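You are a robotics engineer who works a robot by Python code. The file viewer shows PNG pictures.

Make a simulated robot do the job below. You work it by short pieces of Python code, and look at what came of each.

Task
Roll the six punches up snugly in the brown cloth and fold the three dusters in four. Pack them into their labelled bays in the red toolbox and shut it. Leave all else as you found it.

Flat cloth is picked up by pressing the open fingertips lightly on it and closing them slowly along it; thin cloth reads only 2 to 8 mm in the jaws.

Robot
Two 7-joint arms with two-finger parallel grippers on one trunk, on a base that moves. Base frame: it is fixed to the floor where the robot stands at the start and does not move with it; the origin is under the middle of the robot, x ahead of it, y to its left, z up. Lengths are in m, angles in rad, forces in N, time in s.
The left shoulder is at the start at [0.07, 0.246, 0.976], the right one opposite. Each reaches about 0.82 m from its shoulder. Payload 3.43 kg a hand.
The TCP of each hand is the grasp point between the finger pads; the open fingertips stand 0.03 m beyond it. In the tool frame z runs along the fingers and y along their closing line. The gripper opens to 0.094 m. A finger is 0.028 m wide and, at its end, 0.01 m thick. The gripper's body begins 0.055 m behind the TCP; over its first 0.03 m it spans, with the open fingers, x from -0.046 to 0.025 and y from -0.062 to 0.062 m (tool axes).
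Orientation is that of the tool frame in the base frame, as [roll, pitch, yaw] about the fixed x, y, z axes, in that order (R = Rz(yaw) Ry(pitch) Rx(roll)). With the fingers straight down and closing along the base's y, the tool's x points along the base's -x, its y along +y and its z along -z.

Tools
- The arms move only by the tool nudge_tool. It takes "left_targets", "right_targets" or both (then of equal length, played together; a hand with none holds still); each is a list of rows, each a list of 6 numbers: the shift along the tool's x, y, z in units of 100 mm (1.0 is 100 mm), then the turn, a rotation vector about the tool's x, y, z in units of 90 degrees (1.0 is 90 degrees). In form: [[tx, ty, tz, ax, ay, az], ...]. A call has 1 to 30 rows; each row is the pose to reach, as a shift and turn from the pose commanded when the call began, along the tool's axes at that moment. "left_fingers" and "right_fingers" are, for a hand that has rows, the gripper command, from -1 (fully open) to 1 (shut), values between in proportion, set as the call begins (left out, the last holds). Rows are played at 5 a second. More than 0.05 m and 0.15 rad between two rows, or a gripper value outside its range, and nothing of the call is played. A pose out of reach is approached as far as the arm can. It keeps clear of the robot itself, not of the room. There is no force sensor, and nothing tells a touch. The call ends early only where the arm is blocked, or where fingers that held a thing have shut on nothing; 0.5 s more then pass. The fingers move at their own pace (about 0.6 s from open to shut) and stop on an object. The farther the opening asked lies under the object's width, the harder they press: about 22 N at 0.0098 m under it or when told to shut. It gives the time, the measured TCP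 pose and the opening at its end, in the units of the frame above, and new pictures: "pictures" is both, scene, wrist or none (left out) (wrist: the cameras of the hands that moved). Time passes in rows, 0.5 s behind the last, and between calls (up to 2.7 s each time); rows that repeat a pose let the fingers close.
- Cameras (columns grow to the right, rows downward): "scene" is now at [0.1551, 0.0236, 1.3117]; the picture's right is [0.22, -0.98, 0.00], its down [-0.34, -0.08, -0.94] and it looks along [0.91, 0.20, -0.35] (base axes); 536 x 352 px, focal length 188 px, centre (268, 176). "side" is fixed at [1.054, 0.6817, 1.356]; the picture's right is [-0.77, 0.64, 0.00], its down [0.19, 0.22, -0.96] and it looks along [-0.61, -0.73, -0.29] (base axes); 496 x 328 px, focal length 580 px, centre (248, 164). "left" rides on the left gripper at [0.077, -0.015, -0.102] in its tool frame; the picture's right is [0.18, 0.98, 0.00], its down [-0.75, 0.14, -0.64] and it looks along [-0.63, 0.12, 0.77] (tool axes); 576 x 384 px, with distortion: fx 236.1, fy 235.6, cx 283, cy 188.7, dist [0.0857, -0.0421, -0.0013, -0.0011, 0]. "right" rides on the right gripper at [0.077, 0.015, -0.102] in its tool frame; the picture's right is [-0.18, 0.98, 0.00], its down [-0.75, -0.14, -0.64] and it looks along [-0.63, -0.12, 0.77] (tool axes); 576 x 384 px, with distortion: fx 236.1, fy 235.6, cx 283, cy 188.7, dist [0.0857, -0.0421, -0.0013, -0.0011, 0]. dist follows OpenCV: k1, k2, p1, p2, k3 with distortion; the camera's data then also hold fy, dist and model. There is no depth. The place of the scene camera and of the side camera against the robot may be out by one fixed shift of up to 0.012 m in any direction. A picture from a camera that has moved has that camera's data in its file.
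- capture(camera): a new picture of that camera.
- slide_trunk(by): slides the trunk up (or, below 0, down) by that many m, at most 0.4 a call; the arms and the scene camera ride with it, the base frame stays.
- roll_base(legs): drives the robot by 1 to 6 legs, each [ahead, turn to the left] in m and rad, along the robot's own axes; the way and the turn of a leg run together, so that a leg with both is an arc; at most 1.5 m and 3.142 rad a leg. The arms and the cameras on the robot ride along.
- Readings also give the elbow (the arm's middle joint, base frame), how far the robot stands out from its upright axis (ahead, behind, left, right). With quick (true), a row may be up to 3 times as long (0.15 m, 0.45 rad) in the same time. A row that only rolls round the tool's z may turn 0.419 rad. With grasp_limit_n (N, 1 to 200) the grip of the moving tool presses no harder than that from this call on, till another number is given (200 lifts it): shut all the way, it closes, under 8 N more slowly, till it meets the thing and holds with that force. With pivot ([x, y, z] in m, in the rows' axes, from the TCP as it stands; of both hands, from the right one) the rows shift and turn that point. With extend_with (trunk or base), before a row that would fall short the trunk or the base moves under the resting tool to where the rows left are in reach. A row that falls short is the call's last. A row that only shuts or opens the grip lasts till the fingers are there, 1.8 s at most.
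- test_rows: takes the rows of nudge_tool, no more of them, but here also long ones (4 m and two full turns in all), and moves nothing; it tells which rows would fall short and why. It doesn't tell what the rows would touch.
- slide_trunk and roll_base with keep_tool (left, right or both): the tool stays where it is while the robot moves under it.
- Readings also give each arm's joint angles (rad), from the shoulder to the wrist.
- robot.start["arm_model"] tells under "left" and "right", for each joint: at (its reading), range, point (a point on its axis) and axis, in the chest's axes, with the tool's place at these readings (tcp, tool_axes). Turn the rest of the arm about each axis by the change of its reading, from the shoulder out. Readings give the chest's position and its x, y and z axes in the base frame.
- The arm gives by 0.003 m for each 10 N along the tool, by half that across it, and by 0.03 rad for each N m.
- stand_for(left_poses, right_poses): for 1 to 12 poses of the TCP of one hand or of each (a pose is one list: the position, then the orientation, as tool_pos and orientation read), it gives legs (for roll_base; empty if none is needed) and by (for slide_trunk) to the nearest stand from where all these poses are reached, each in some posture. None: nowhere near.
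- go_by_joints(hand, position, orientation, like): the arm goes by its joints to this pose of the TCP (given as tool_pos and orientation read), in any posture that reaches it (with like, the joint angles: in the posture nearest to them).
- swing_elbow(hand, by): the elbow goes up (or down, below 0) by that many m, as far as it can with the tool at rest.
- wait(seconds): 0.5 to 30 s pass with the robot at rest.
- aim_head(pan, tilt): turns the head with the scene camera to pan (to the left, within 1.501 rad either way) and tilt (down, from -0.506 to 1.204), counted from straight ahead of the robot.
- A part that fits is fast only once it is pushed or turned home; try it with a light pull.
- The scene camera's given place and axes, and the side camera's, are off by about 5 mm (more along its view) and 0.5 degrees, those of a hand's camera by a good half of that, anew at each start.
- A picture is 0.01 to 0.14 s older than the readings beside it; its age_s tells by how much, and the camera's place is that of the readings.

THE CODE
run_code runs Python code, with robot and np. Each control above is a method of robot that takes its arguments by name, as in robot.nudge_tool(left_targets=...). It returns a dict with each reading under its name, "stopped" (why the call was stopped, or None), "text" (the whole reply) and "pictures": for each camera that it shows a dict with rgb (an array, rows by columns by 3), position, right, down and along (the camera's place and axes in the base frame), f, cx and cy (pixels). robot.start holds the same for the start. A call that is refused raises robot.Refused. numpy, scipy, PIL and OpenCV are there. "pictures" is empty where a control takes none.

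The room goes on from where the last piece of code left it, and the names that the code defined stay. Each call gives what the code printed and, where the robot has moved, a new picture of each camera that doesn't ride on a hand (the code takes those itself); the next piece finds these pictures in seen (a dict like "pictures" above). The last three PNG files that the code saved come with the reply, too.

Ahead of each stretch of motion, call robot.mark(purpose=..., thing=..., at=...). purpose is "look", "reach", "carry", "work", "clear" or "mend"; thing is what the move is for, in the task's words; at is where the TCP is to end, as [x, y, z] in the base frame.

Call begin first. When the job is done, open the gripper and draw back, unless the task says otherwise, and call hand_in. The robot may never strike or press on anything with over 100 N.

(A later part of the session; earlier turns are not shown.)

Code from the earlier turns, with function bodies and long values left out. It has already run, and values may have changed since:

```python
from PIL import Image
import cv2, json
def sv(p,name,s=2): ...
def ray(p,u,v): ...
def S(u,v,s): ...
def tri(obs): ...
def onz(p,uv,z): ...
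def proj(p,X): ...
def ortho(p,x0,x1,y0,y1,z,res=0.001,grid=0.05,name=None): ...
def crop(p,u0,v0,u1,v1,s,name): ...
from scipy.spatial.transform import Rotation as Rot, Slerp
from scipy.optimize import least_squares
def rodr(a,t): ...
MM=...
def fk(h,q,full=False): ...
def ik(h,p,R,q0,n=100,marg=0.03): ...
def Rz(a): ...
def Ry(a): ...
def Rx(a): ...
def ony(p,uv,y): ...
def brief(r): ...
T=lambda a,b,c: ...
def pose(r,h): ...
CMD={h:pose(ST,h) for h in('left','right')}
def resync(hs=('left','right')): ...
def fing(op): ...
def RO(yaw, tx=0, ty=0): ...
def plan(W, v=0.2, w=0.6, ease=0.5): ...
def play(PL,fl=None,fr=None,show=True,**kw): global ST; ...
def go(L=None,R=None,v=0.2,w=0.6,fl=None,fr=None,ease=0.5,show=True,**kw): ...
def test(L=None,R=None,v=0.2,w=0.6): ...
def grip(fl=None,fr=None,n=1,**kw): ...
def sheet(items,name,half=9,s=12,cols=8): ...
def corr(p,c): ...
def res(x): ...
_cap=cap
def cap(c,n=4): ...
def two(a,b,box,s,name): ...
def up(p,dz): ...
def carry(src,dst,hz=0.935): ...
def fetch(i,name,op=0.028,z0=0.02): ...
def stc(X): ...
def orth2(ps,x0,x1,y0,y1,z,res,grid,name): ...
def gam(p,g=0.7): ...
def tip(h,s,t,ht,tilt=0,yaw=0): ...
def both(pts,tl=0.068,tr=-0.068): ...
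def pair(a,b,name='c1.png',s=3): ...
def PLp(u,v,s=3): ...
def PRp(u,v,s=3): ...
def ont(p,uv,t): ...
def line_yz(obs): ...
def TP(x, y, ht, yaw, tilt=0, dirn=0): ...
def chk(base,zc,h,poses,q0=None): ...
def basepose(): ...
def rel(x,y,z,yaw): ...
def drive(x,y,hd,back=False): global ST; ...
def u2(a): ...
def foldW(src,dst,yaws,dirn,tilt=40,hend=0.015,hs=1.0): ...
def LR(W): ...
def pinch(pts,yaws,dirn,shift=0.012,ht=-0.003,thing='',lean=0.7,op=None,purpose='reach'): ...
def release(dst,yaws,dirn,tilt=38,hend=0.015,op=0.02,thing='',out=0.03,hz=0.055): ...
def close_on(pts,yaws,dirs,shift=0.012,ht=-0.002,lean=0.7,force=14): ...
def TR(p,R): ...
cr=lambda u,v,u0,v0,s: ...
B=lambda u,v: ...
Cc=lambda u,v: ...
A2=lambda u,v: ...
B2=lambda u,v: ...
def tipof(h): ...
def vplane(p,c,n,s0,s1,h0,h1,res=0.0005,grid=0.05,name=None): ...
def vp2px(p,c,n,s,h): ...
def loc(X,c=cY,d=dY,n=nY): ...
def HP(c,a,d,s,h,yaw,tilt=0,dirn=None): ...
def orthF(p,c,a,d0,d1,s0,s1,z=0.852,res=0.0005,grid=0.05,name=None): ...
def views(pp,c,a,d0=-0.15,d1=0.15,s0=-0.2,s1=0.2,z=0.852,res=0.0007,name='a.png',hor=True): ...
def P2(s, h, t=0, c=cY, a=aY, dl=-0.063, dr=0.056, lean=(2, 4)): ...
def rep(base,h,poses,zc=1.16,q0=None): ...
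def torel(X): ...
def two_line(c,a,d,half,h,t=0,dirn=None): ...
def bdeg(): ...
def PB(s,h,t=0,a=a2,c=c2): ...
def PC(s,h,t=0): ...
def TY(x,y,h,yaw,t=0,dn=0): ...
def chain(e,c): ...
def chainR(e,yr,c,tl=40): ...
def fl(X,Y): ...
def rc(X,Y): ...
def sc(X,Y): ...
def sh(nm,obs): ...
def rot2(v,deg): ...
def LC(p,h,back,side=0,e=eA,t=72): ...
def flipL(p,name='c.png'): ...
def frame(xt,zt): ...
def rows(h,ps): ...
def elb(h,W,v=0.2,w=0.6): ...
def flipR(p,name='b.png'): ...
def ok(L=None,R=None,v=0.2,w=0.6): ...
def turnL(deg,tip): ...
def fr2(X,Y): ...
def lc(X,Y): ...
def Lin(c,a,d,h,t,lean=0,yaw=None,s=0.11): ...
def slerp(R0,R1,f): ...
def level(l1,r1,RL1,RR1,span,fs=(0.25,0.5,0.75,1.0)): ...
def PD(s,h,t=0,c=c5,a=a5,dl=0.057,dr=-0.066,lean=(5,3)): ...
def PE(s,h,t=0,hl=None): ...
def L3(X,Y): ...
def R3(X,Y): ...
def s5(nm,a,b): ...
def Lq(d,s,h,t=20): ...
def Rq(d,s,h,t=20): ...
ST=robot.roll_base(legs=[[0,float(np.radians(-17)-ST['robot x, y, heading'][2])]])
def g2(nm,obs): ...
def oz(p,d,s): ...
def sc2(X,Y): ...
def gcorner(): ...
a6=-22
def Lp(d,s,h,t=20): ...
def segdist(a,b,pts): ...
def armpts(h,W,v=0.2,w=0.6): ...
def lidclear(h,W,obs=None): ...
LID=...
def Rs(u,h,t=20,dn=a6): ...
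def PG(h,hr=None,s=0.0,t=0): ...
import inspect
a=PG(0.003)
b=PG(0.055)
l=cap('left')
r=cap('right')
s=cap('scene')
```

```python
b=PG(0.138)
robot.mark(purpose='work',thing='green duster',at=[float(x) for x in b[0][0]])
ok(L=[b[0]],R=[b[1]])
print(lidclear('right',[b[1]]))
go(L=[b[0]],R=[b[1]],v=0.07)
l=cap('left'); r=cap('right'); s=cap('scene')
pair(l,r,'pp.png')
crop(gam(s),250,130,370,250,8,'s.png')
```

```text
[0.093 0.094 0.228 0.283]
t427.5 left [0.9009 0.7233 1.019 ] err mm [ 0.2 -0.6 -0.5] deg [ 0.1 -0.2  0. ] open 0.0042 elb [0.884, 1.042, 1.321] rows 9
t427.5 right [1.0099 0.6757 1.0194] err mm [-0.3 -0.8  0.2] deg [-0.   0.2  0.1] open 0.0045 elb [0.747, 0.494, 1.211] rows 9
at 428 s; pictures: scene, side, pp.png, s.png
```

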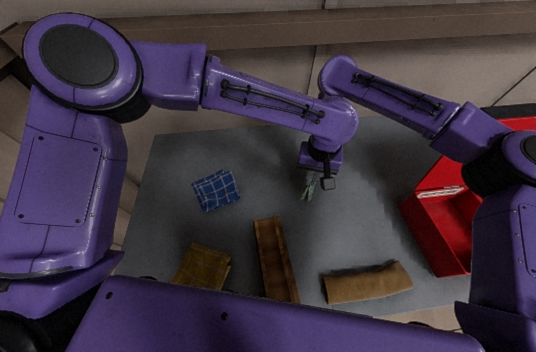

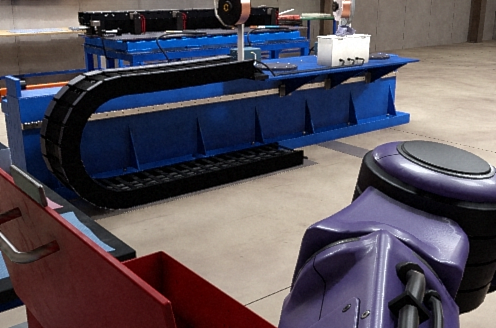

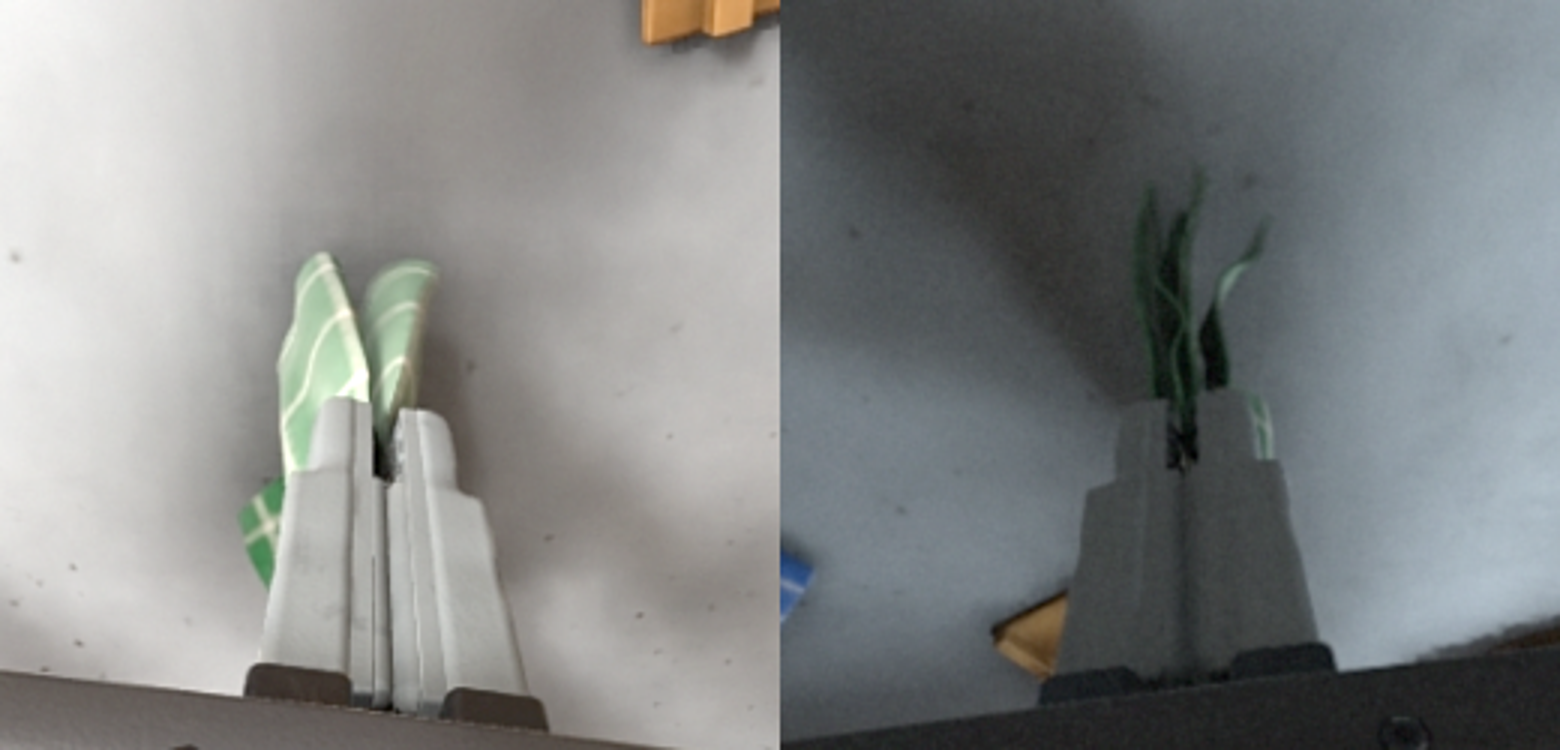

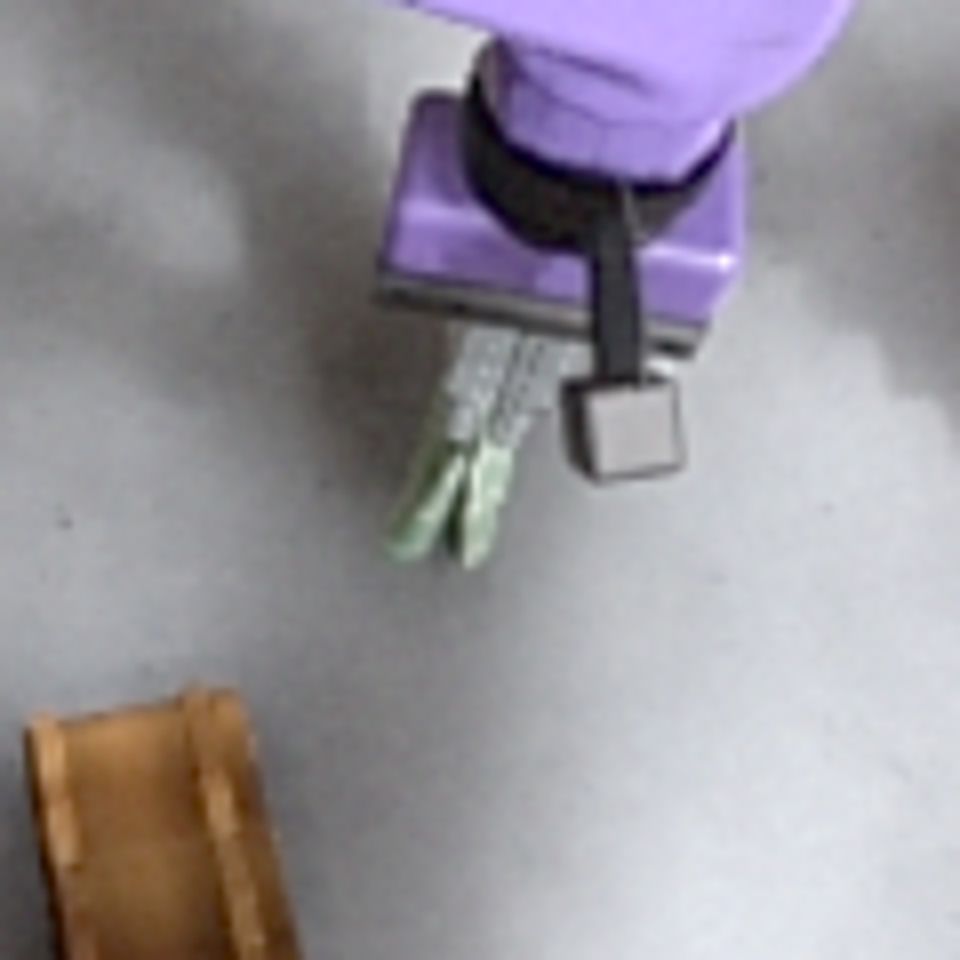

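```python
def layG(T):
    prof=[(0.02,0.123,0.2),(0.045,0.102,0.45),(0.085,0.061,0.75),(0.118,0.029,0.95),(0.138,0.014,1)]
    W=[PG(h,None,s,-T*f) for s,h,f in prof]
    return [w[0] for w in W],[w[1] for w in W]
for T_ in (0,20,30,40):
    L_,R_=layG(T_);print(T_);test(L=L_,R=R_,v=0.06)
    print(lidclear('right',R_),elb('left',L_)[:,1].max())
```

```text
0
18 rows: every row is in reach
[0.101 0.105 0.233 0.288] 1.1293113835444124
20
19 rows: right hand would fall short: row 16, 17, 18, 19 (row 16: joint 2 at its end (1 is at the shoulder); short by 0.007 m and 0.0 rad; no clear posture reaches the last pose from here; it does with the base 0.3 m ahead and 0.0 to the left; with extend_with the robot looks for a place from which the rows are in reach)
[0.103 0.107 0.236 0.29 ] 1.2164279662542365
30
20 rows: right hand would fall short: row 14, 15, 16, 17, 18, 19, 20 (row 14: the arm would meet the robot's body; short by 0.003 m and 0.0 rad; no clear posture reaches the last pose from here; it does with the base 0.3 m ahead and 0.0 to the left; with extend_with the robot looks for a place from which the rows are in reach)
[0.104 0.107 0.236 0.29 ] 1.2519579752578527
40
20 rows: right hand would fall short: row 13, 14, 15, 16, 17, 18, 19, 20 (row 13: joint 2 at its end (1 is at the shoulder); short by 0.012 m and 0.035 rad; no clear posture reaches the last pose from here; with extend_with the robot looks for a place from which the rows are in reach)
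[0.104 0.107 0.235 0.289] 1.279287987032141
at 430 s; pictures: scene, side
```

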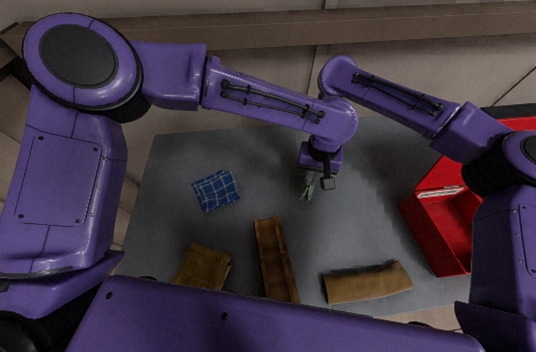

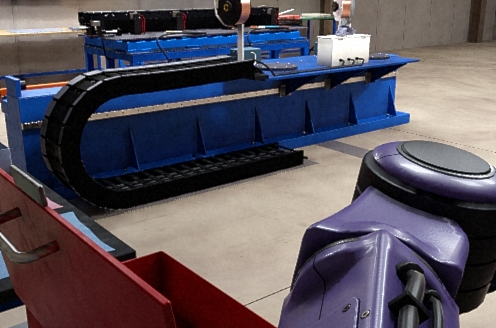

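```python
def layG(Tl,Tr,s0=0.0,extra=True):
    prof=[(0.02,0.123,0.2),(0.045,0.102,0.45),(0.085,0.061,0.75),(0.118,0.029,0.95),(0.136,0.014,1)]
    if extra: prof+= [(0.17,0.014,0.6),(0.18,0.06,0.2)]
    return [PG(h,None,s+s0,-Tl*f)[0] for s,h,f in prof],[PG(h,None,s+s0,-Tr*f)[1] for s,h,f in prof]
for Tl,Tr,s0 in ((25,8,0),(25,12,0),(25,15,-0.015),(25,20,-0.04)):
    L_,R_=layG(Tl,Tr,s0);print(Tl,Tr,s0);test(L=L_,R=R_,v=0.06)
```

```text
25 8 0
26 rows: right hand would fall short: row 21 (row 21: the arm would meet the robot's body; short by 0.005 m and 0.017 rad; no clear posture reaches the last pose from here; it does with the base 0.3 m ahead and 0.0 to the left; it does with the tool turned by [0.471, -0.192, -0.07] rad about the base axes; with extend_with the robot looks for a place from which the rows are in reach)
25 12 0
26 rows: right hand would fall short: row 19, 20, 21, 22, 23 (row 19: the arm would meet the robot's body; short by 0.008 m and 0.017 rad; no clear posture reaches the last pose from here; it does with the base 0.3 m ahead and 0.0 to the left; it does with the tool turned by [0.471, -0.192, -0.07] rad about the base axes; with extend_with the robot looks for a place from which the rows are in reach)
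25 15 -0.015
25 rows: right hand would fall short: row 19, 20 (row 19: the arm would meet the robot's body; short by 0.012 m and 0.035 rad; no clear posture reaches the last pose from here; it does with the base 0.3 m ahead and 0.0 to the left; it does with the tool turned by [0.471, -0.192, -0.07] rad about the base axes; with extend_with the robot looks for a place from which the rows are in reach)
25 20 -0.04
26 rows: every row is in reach
at 430 s; pictures: scene, side
```

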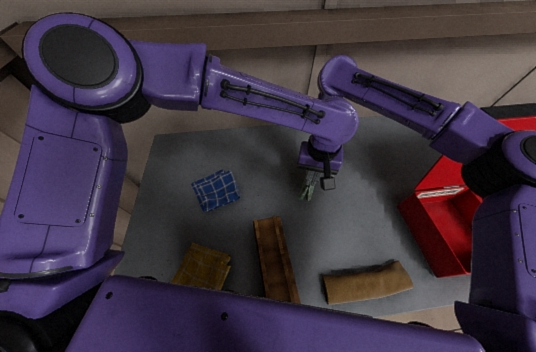

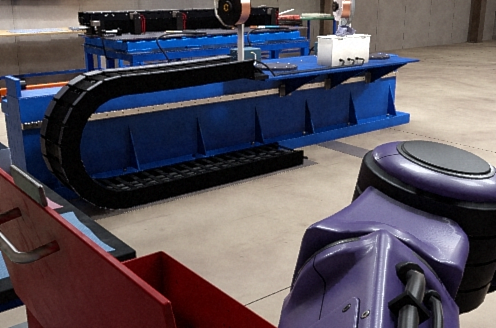

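```python
s0=-0.032
prof=[(0.0,0.139,0.15),(0.025,0.118,0.35),(0.05,0.098,0.55),(0.087,0.061,0.8),(0.119,0.029,0.95),(0.137,0.014,1)]
Tl,Tr=25,16
L_=[PG(h,None,s+s0,-Tl*f)[0] for s,h,f in prof];R_=[PG(h,None,s+s0,-Tr*f)[1] for s,h,f in prof]
ex=[(0.172,0.014,0.7),(0.18,0.06,0.2)]
ok(L=L_+[PG(h,None,s+s0,-Tl*f)[0] for s,h,f in ex],R=R_+[PG(h,None,s+s0,-Tr*f)[1] for s,h,f in ex],v=0.06)
print(lidclear('right',R_))
robot.mark(purpose='work',thing='green duster',at=[float(x) for x in L_[-1][0]])
go(L=L_,R=R_,v=0.06)
l=cap('left'); r=cap('right'); s=cap('scene')
Image.fromarray(np.hstack([gam(l)['rgb'],gam(r)['rgb']])).resize((1728,576),Image.BICUBIC).save('pp.png')
crop(gam(s),230,130,350,250,8,'s.png')
```

```text
[0.103 0.096 0.205 0.26 ]
t434.5 left [0.9443 0.8328 0.8925] err mm [-0.5 -0.2 -0.2] deg [ 0.3 -0.1  0.3] open 0.0042 elb [0.931, 1.205, 1.22] rows 22
t434.5 right [1.0521 0.7802 0.8942] err mm [-0.5 -1.2  0.1] deg [ 0.  -0.2  0.2] open 0.0045 elb [0.801, 0.67, 1.1391] rows 22
at 434 s; pictures: scene, side, pp.png, s.png
```

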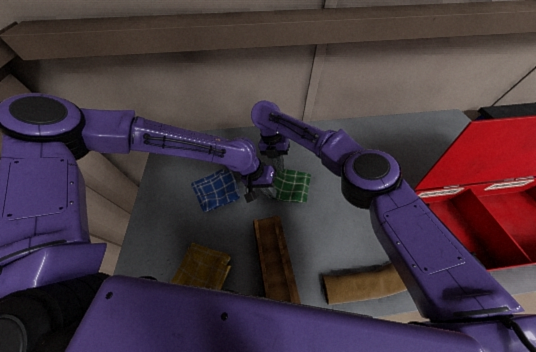

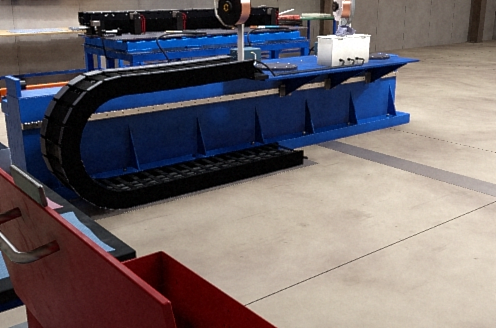

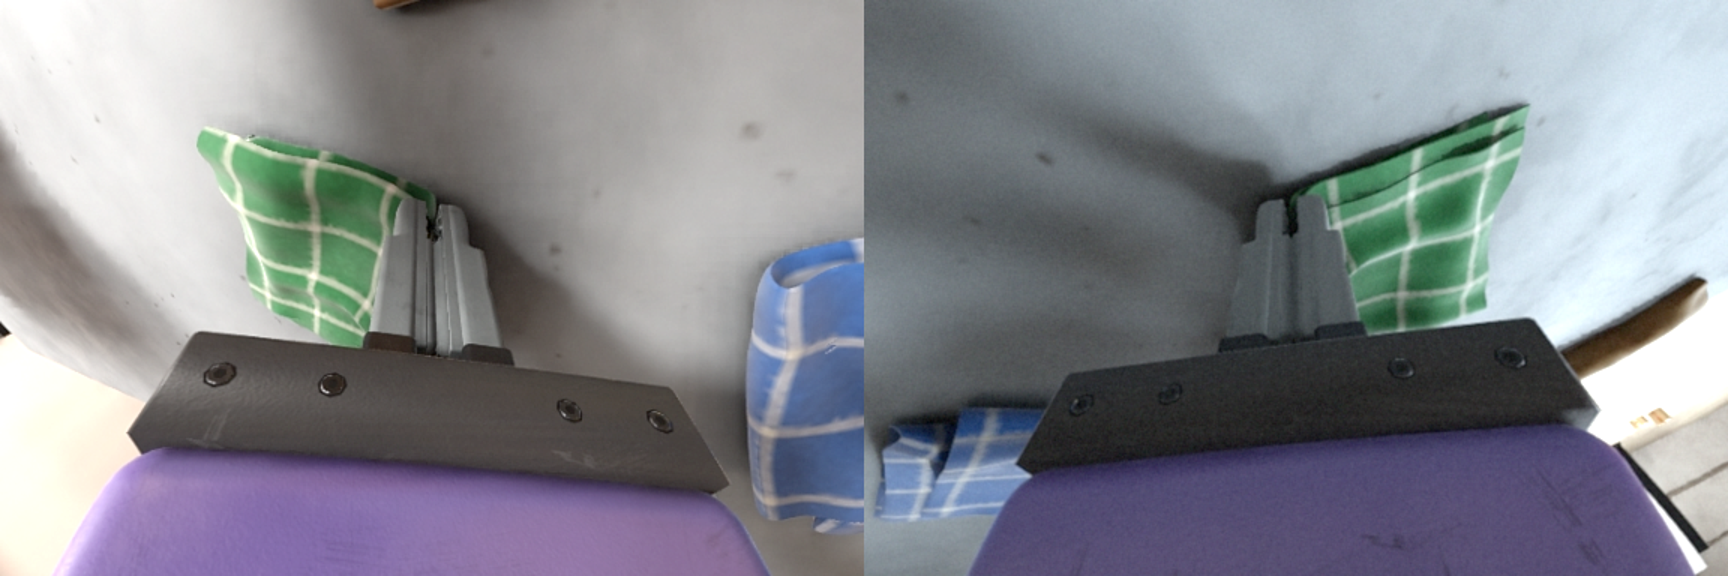

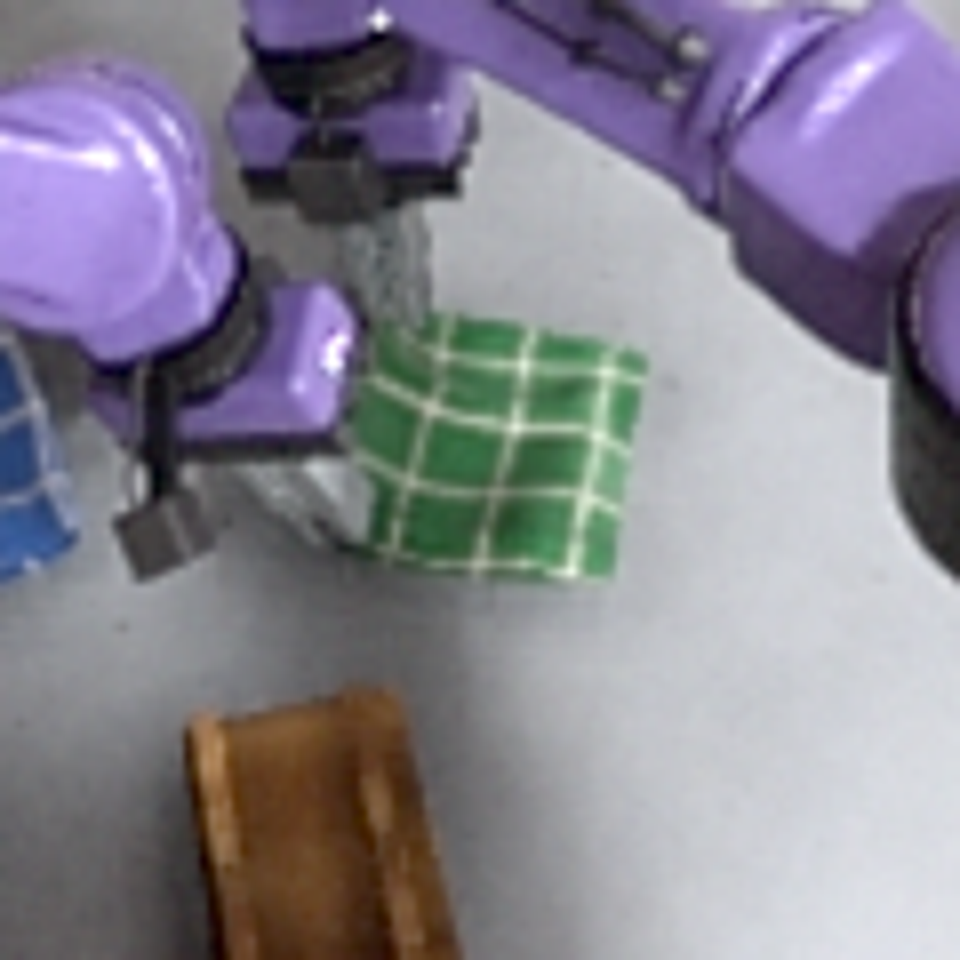

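```python
import linecache,re
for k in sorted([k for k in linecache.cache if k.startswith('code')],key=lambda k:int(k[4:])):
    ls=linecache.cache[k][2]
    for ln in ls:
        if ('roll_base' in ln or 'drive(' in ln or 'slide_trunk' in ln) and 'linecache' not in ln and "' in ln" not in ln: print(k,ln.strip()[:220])
print(ST['stands out'],robot.start['stands out'])
p=robot.start['pictures']['side'];Image.fromarray(p['rgb']).resize((1488,984),Image.BICUBIC).save('side0.png')
print(robot.start['text'][:1500])
```

```text
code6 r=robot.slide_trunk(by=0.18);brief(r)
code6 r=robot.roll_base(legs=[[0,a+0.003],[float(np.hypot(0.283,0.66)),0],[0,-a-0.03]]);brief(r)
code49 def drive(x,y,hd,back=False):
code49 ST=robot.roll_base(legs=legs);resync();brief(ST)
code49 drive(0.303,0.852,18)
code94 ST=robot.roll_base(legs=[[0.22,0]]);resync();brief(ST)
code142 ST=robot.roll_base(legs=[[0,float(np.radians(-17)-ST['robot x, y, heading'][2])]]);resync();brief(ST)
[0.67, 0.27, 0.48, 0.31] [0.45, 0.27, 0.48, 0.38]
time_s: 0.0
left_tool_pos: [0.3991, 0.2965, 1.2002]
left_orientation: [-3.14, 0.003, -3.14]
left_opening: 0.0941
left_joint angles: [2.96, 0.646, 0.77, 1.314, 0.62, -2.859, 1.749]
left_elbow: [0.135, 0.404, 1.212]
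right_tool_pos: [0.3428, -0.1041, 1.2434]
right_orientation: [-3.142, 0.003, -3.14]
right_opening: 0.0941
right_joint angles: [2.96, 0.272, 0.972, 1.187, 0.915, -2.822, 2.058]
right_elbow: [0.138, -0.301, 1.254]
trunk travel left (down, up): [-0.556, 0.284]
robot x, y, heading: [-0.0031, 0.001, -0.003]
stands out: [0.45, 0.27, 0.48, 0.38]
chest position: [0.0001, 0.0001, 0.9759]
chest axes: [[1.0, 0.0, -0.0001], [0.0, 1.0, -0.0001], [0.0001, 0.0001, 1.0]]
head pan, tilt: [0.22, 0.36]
at 434 s; pictures: side0.png
```

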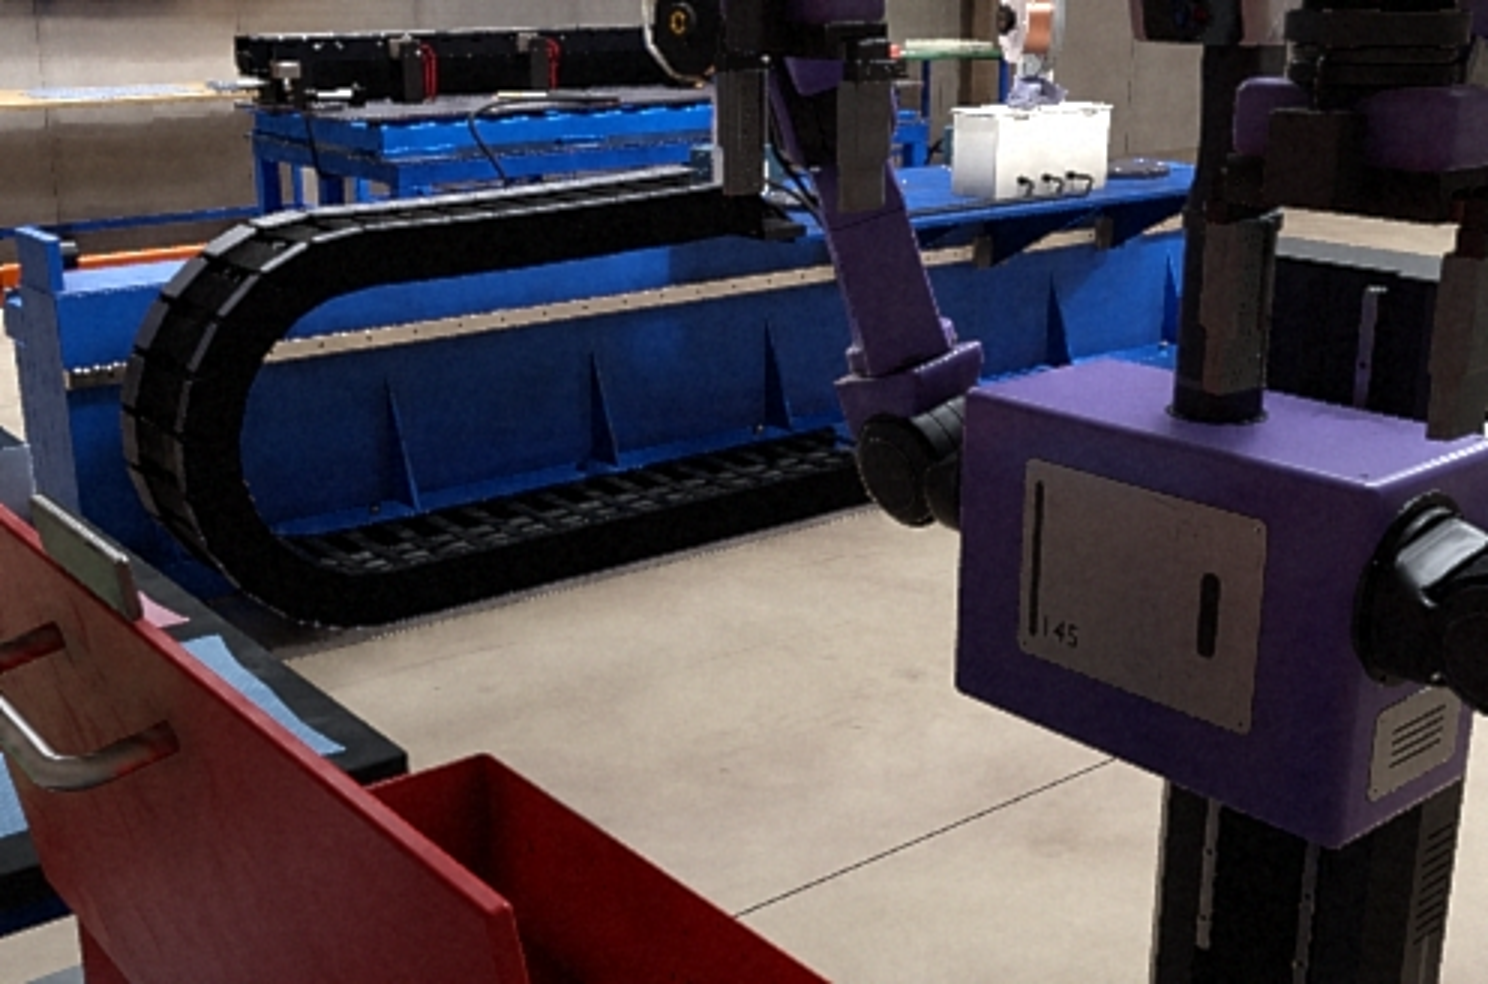

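```python
p=robot.start['pictures']['side']
def symm(uvR,uvL):
    def f(x):
        a=proj(p,[x[0],-x[1],x[2]])[0]-np.array(uvR)/3;b=proj(p,[x[0],x[1],x[3]])[0]-np.array(uvL)/3
        return np.r_[a,b]
    return least_squares(f,[0.1,0.15,1,1]).x.round(3)
print('chest top',symm((968,393),(1378,490)))
print('chest bottom',symm((957,688),(1335,845)))
print('column',symm((1157,900),(1412,950)))
for x in (-0.1,-0.15,-0.2,-0.25):
    print(x,(proj(p,[x,0.11,0.72])[0]*3).round())
print(ST['trunk travel left (down, up)'],ST['chest position'],ST['robot x, y, heading'])
```

```text
chest top [0.13  0.165 1.052 1.055]
chest bottom [0.131 0.164 0.818 0.819]
column [-0.083  0.116  0.575  0.636]
-0.1 [1429.  841.]
-0.15 [1463.  820.]
-0.2 [1496.  801.]
-0.25 [1527.  783.]
[-0.742, 0.098] [0.5166, 0.9135, 1.1618] [0.5179, 0.9121, -0.297]
at 434 s; pictures: none, as the robot has not moved
```

```python
print(LID.shape,LID.min(0),LID.max(0))
ub=u2(-2.0);nb=u2(88.0)
h0=np.array([0.845,0.412])
LID=np.array([[*(h0-nb*t+ub*0.042*f),0.955+0.215*f] for t in np.linspace(0,0.475,25) for f in np.linspace(0,1,12)])
def PP(x,y,a,h,t=0,lean=(2,8),w=0.057):return P2(0,h,t,np.array([x,y]),a,-w,w,lean)
def sim(base,zc,h,poses,q0=None,obs=None):
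    obs=LID if obs is None else obs
    B=Rz(base[2]);c=np.array([base[0],base[1],zc]);q=np.array(q0 if q0 is not None else ST[h+'_joint angles']);pp,Rp=fk(h,q);E=[];C=[];Q=[];EL=[]
    for p,R in poses:
        pl,Rl=B.T@(p-c),B.T@R;rv=Rot.from_matrix(Rl@Rp.T).as_rotvec()
        for a in (0.2,0.4,0.6,0.8,1):q,e=ik(h,pp+(pl-pp)*a,Rot.from_rotvec(rv*a).as_matrix()@Rp,q,25,0.08)
        pp,Rp=pl,Rl;pts=fk(h,q,True)[2]@B.T+c
        E.append(e);Q.append(q);EL.append(pts[3])
        C.append([segdist(pts[1],pts[3],obs)-0.065,segdist(pts[3],pts[5],obs)-0.045,segdist(pts[5],p-0.06*R[:,2],obs)-0.065,segdist(p+R@[0.06,0,-0.11],p+R@[0.08,0,-0.1],obs)-0.025])
    return np.array(E),np.array(C),np.array(Q),np.array(EL)
layB=[(0.78,0.25,8),(0.81,0.145,15),(0.787,0.123,15),(0.762,0.103,14),(0.725,0.066,10),(0.693,0.036,5),(0.677,0.024,0),(0.665,0.024,0)]
for base in ((0.36,0.66,-35),(0.36,0.66,-45),(0.36,0.60,-30),(0.38,0.72,-48),(0.33,0.56,-20),(0.36,0.5,-15)):
    for zc in (1.162,):
        M=np.array(base[:2])+0.42*u2(base[2])
        W=[PP(*M,-90,0.26)]+[PP(x,0.318,-90,h,t) for x,h,t in layB]
        for i,h in enumerate(('left','right')):
            E,C,Q,EL=sim(base,zc,h,[w[i] for w in W]);m=MM[h]['rng'];mg=np.minimum(Q-m[:,0],m[:,1]-Q).min(0)
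            print(base,h,'err %.4f'%E.max(),'clear',C.min(0).round(3),'jmarg',mg.round(2))
```

```text
(288, 3) [ 0.82855 -0.06     0.95   ] [0.88907 0.412   1.17   ]
(0.36, 0.66, -35) left err 0.0001 clear [0.211 0.093 0.016 0.082] jmarg [0.61 0.5  1.29 0.58 1.87 1.07 2.1 ]
(0.36, 0.66, -35) right err 0.0001 clear [0.391 0.087 0.011 0.061] jmarg [0.81 0.87 1.19 0.72 1.87 1.01 2.08]
(0.36, 0.66, -45) left err 0.0001 clear [0.183 0.089 0.016 0.082] jmarg [0.57 0.74 1.31 0.57 1.8  1.06 1.96]
(0.36, 0.66, -45) right err 0.0001 clear [0.397 0.087 0.011 0.061] jmarg [0.85 0.55 1.14 0.93 1.94 0.95 1.95]
(0.36, 0.6, -30) left err 0.0001 clear [0.206 0.093 0.016 0.082] jmarg [0.63 0.57 1.28 0.59 1.81 1.1  2.08]
(0.36, 0.6, -30) right err 0.0001 clear [0.373 0.087 0.011 0.061] jmarg [0.78 0.92 1.22 0.53 1.79 1.04 2.27]
(0.38, 0.72, -48) left err 0.0001 clear [0.187 0.089 0.016 0.082] jmarg [0.56 0.61 1.31 0.56 1.88 1.05 1.93]
(0.38, 0.72, -48) right err 0.0001 clear [0.394 0.087 0.011 0.061] jmarg [0.86 0.51 1.13 0.79 1.99 0.9  1.8 ]
(0.33, 0.56, -20) left err 0.0001 clear [0.243 0.094 0.016 0.082] jmarg [0.67 0.52 1.25 0.61 1.81 1.07 2.26]
(0.33, 0.56, -20) right err 0.0001 clear [0.353 0.087 0.011 0.061] jmarg [0.74 0.95 1.27 0.43 1.74 1.1  2.41]
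(0.36, 0.5, -15) left err 0.0001 clear [0.228 0.094 0.016 0.082] jmarg [0.69 0.57 1.23 0.5  1.74 1.05 2.19]
(0.36, 0.5, -15) right err 0.0002 clear [0.308 0.087 0.011 0.061] jmarg [0.71 0.96 1.29 0.2  1.63 1.12 2.65]
at 434 s; pictures: none, as the robot has not moved
```

```python
tl,tr=tipof('left'),tipof('right');M0=(tl+tr)[:2]/2;print(tl,tr,np.linalg.norm(tl-tr))
b=bdeg();Mc=np.array(b[:2])+0.42*u2(b[2]);ac=b[2]-42
n6=u2(a6+90)
W=[PP(*(M0-0.035*n6),a6,0.07,-12),PP(*(M0-0.05*n6),a6-3,0.135,-4),PP(*((M0-0.05*n6+Mc)/2),(a6+ac)/2,0.205,0),PP(*Mc,ac,0.26,0)]
L_=[w[0] for w in W];R_=[w[1] for w in W]
ok(L=L_,R=R_,v=0.1,w=0.4);print(lidclear('right',R_),lidclear('left',L_),elb('left',L_)[:,1].max())
robot.mark(purpose='carry',thing='green duster',at=[0.677,0.375,0.905])
go(L=L_,R=R_,v=0.1,w=0.4)
l=cap('left'); r=cap('right'); s=cap('scene')
pair(l,r,'pp.png')
# sweep of the arms while driving
c=np.array(ST['chest position']);B0=Rz(bdeg()[2])
rel_={}
for h in('left','right'):
    pts=fk(h,np.array(ST[h+'_joint angles']),True)[2];p,R=CMD[h];rel_[h]=(pts,B0.T@(p-c),B0.T@R)
def sweep(path):
    out=[]
    for x,y,hd in path:
        B=Rz(hd);cc=np.array([x,y,c[2]]);row=[]
        for h in rel_:
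            pts,p,R=rel_[h];pts=pts@B.T+cc;p=B@p+cc;R=B@R
            row+=[segdist(pts[1],pts[3],LID)-0.065,segdist(pts[3],pts[5],LID)-0.045,segdist(pts[5],p-0.06*R[:,2],LID)-0.065,segdist(p,p+[0,0,-0.16],LID)-0.02]
        row.append(1.496-(rel_['left'][0][3]@B.T+cc)[1]-0.065)
        out.append(row)
    return np.array(out).min(0).round(3)
path=[(0.375,0.956,a) for a in np.linspace(-17,-89,10)]+[(0.378,y,-89) for y in np.linspace(0.956,0.72,8)]+[(0.38,0.72,a) for a in np.linspace(-89,-48,10)]
print(sweep(path))
```

```text
[0.94105122 0.82090113 0.8655    ] [1.04562636 0.77541443 0.8655    ] 0.11403946685248922
[0.118 0.136 0.263 0.252] [0.648 0.342 0.312 0.377] 1.1986083989704035
t438.5 left [0.8892 0.8383 1.1412] err mm [-0.4 -0.7 -0.3] deg [ 0.1  0.1 -0.2] open 0.0042 elb [0.875, 1.179, 1.347] rows 18
t438.5 right [0.9502 0.7355 1.1409] err mm [-0.8 -1.2 -0.3] deg [ 0.1 -0.  -0. ] open 0.0042 elb [0.709, 0.496, 1.302] rows 18
[0.165 0.185 0.169 0.172 0.303 0.229 0.159 0.163 0.209]
at 439 s; pictures: scene, side, pp.png
```

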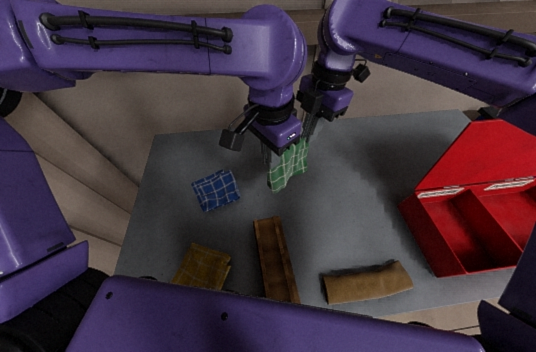

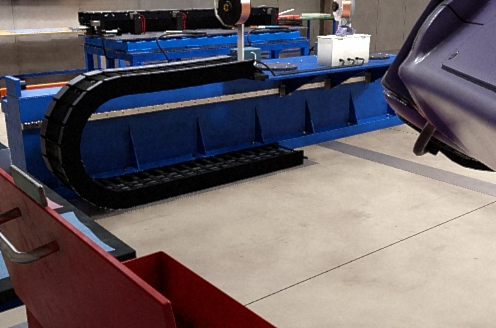

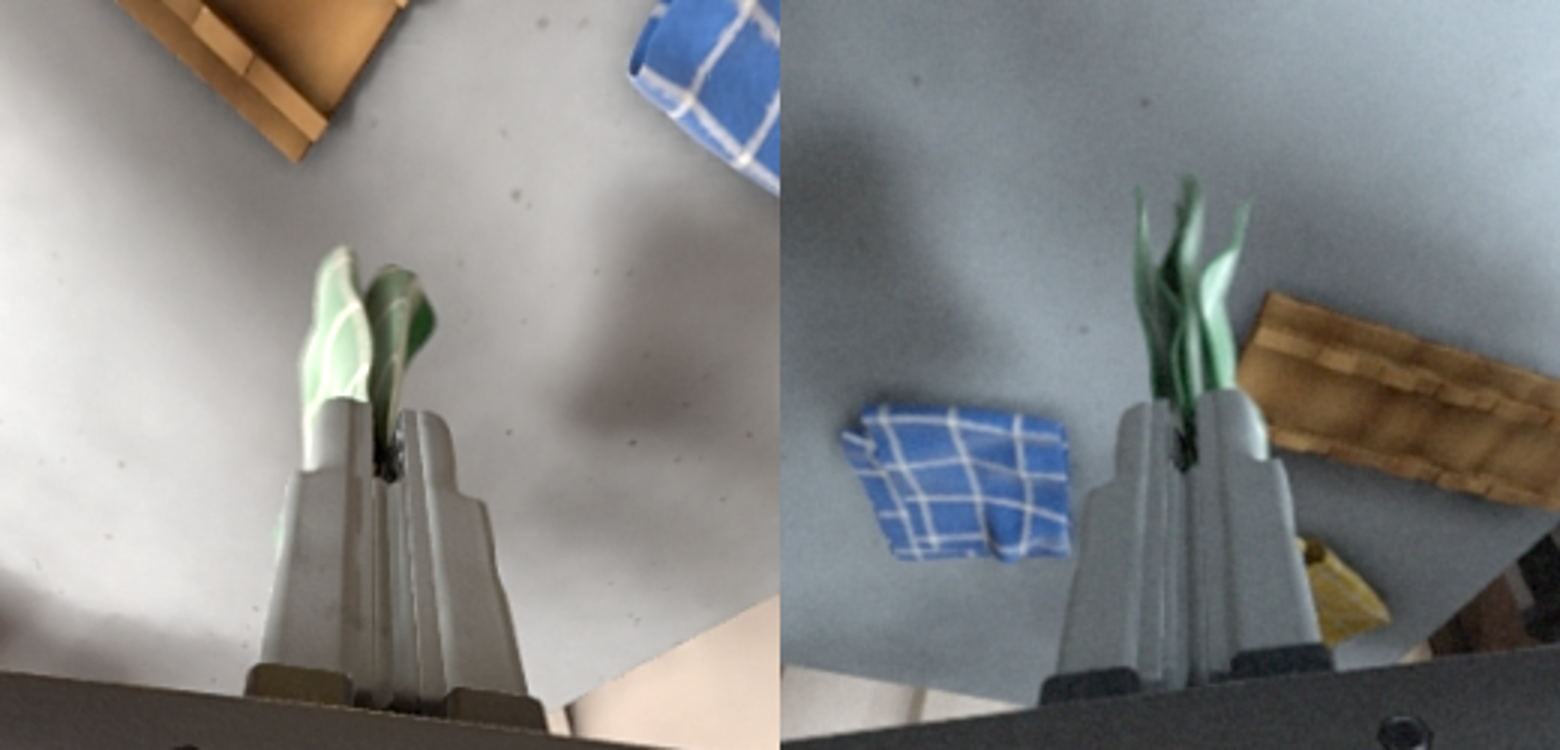

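```python
l0,r0,s0p=l,r,s
ST=robot.roll_base(legs=[[-0.15,0],[0,float(np.radians(-72))],[0.236,0],[0,float(np.radians(41))]]);resync();brief(ST)
l=cap('left'); r=cap('right'); s=cap('scene')
Image.fromarray(np.hstack([gam(l)['rgb'],gam(r)['rgb']])).resize((1728,576),Image.BICUBIC).save('pp.png')
Image.fromarray(gam(s)['rgb']).resize((1608,1056),Image.BICUBIC).save('s.png')
```

```text
t 447.3 stopped None base [0.3814, 0.7217, -0.827] chest [0.3789, 0.7214, 1.1626]
  left [0.663, 0.4684, 1.1411] [3.138, 0.033, 1.588] open 0.0038 q [2.365, 0.494, 1.288, 1.943, -0.374, -1.728, 1.112] elb [0.822, 0.771, 1.348]
  right [0.6639, 0.3492, 1.1407] [-3.14, 0.141, -1.559] open 0.0042 q [2.128, 0.436, 1.353, 1.564, -0.318, -1.913, -0.709] elb [0.335, 0.264, 1.302]
at 448 s; pictures: scene, side, pp.png, s.png
```

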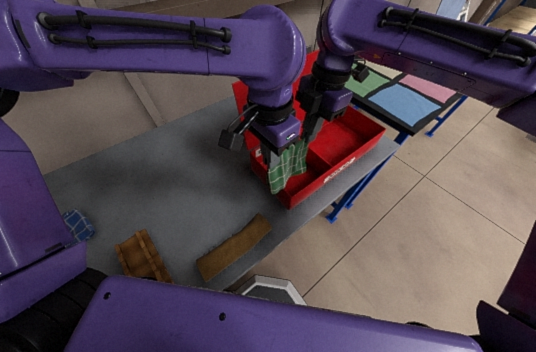

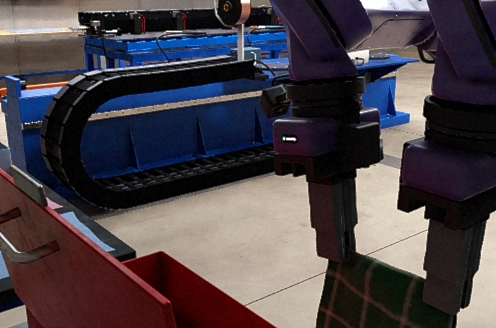

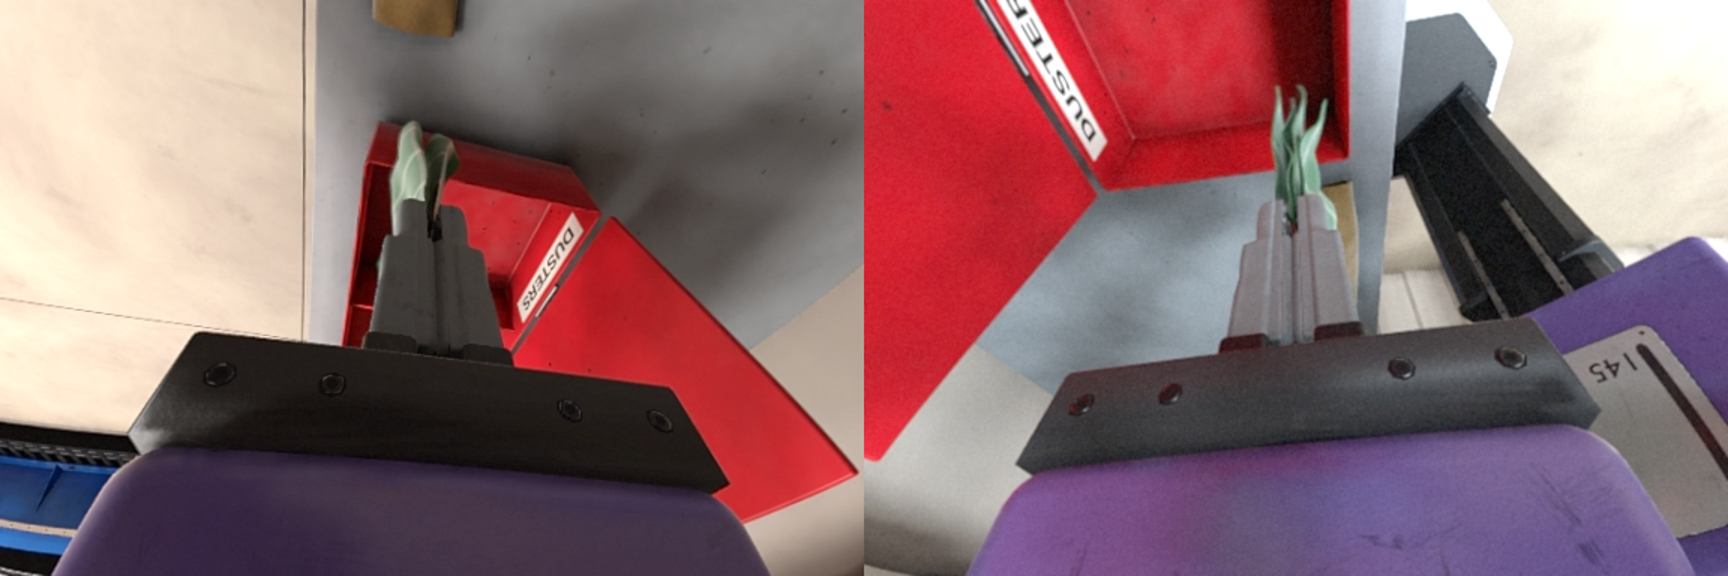

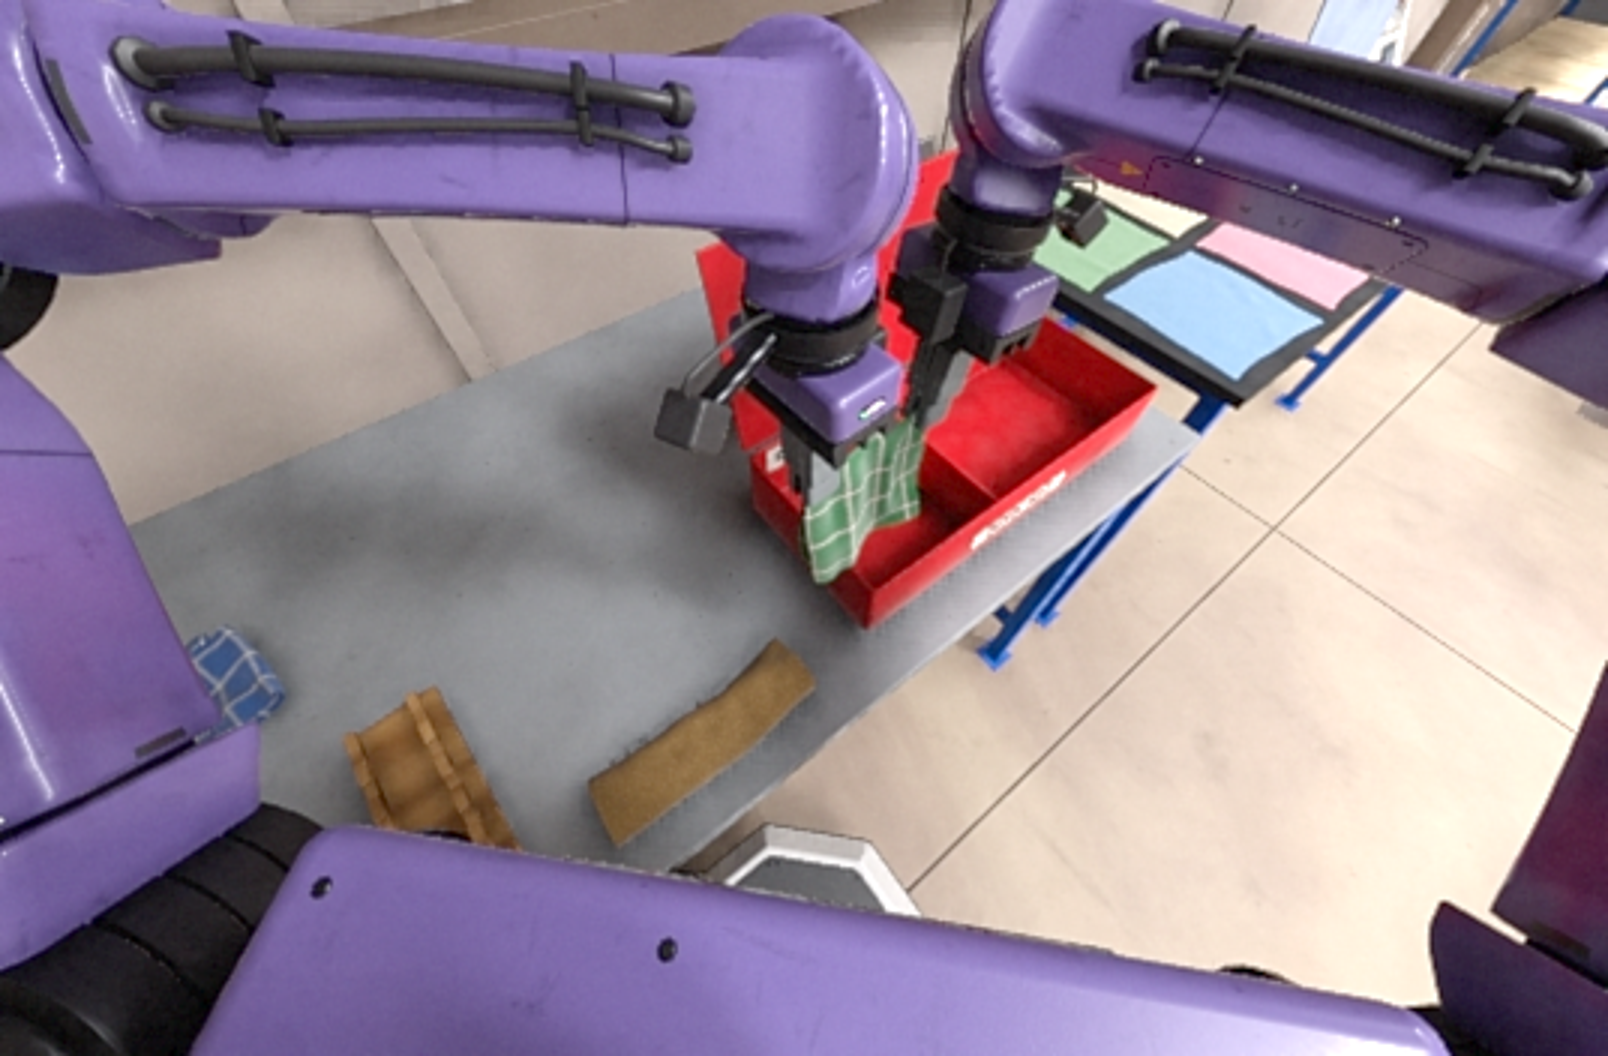

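```python
lb,rb,sb=l,r,s
def gridcrop(p,u0,v0,u1,v1,sc_,name,step=20):
    im=cv2.resize(gam(p)['rgb'][v0:v1,u0:u1],None,fx=sc_,fy=sc_,interpolation=cv2.INTER_CUBIC);im=np.ascontiguousarray(im)
    for u in range((u0//step+1)*step,u1,step):
        x=int((u-u0+0.5)*sc_);cv2.line(im,(x,0),(x,8),(0,255,255),1);cv2.putText(im,str(u),(x-12,22),0,0.45,(0,255,255),1)
    for v in range((v0//step+1)*step,v1,step):
        y=int((v-v0+0.5)*sc_);cv2.line(im,(0,y),(8,y),(0,255,255),1);cv2.putText(im,str(v),(10,y+4),0,0.45,(0,255,255),1)
    Image.fromarray(im).save(name)
gridcrop(lb,210,60,430,260,5,'a.png')
gridcrop(rb,60,0,360,160,5,'b.png')
```

```text
at 448 s; pictures: a.png, b.png
```

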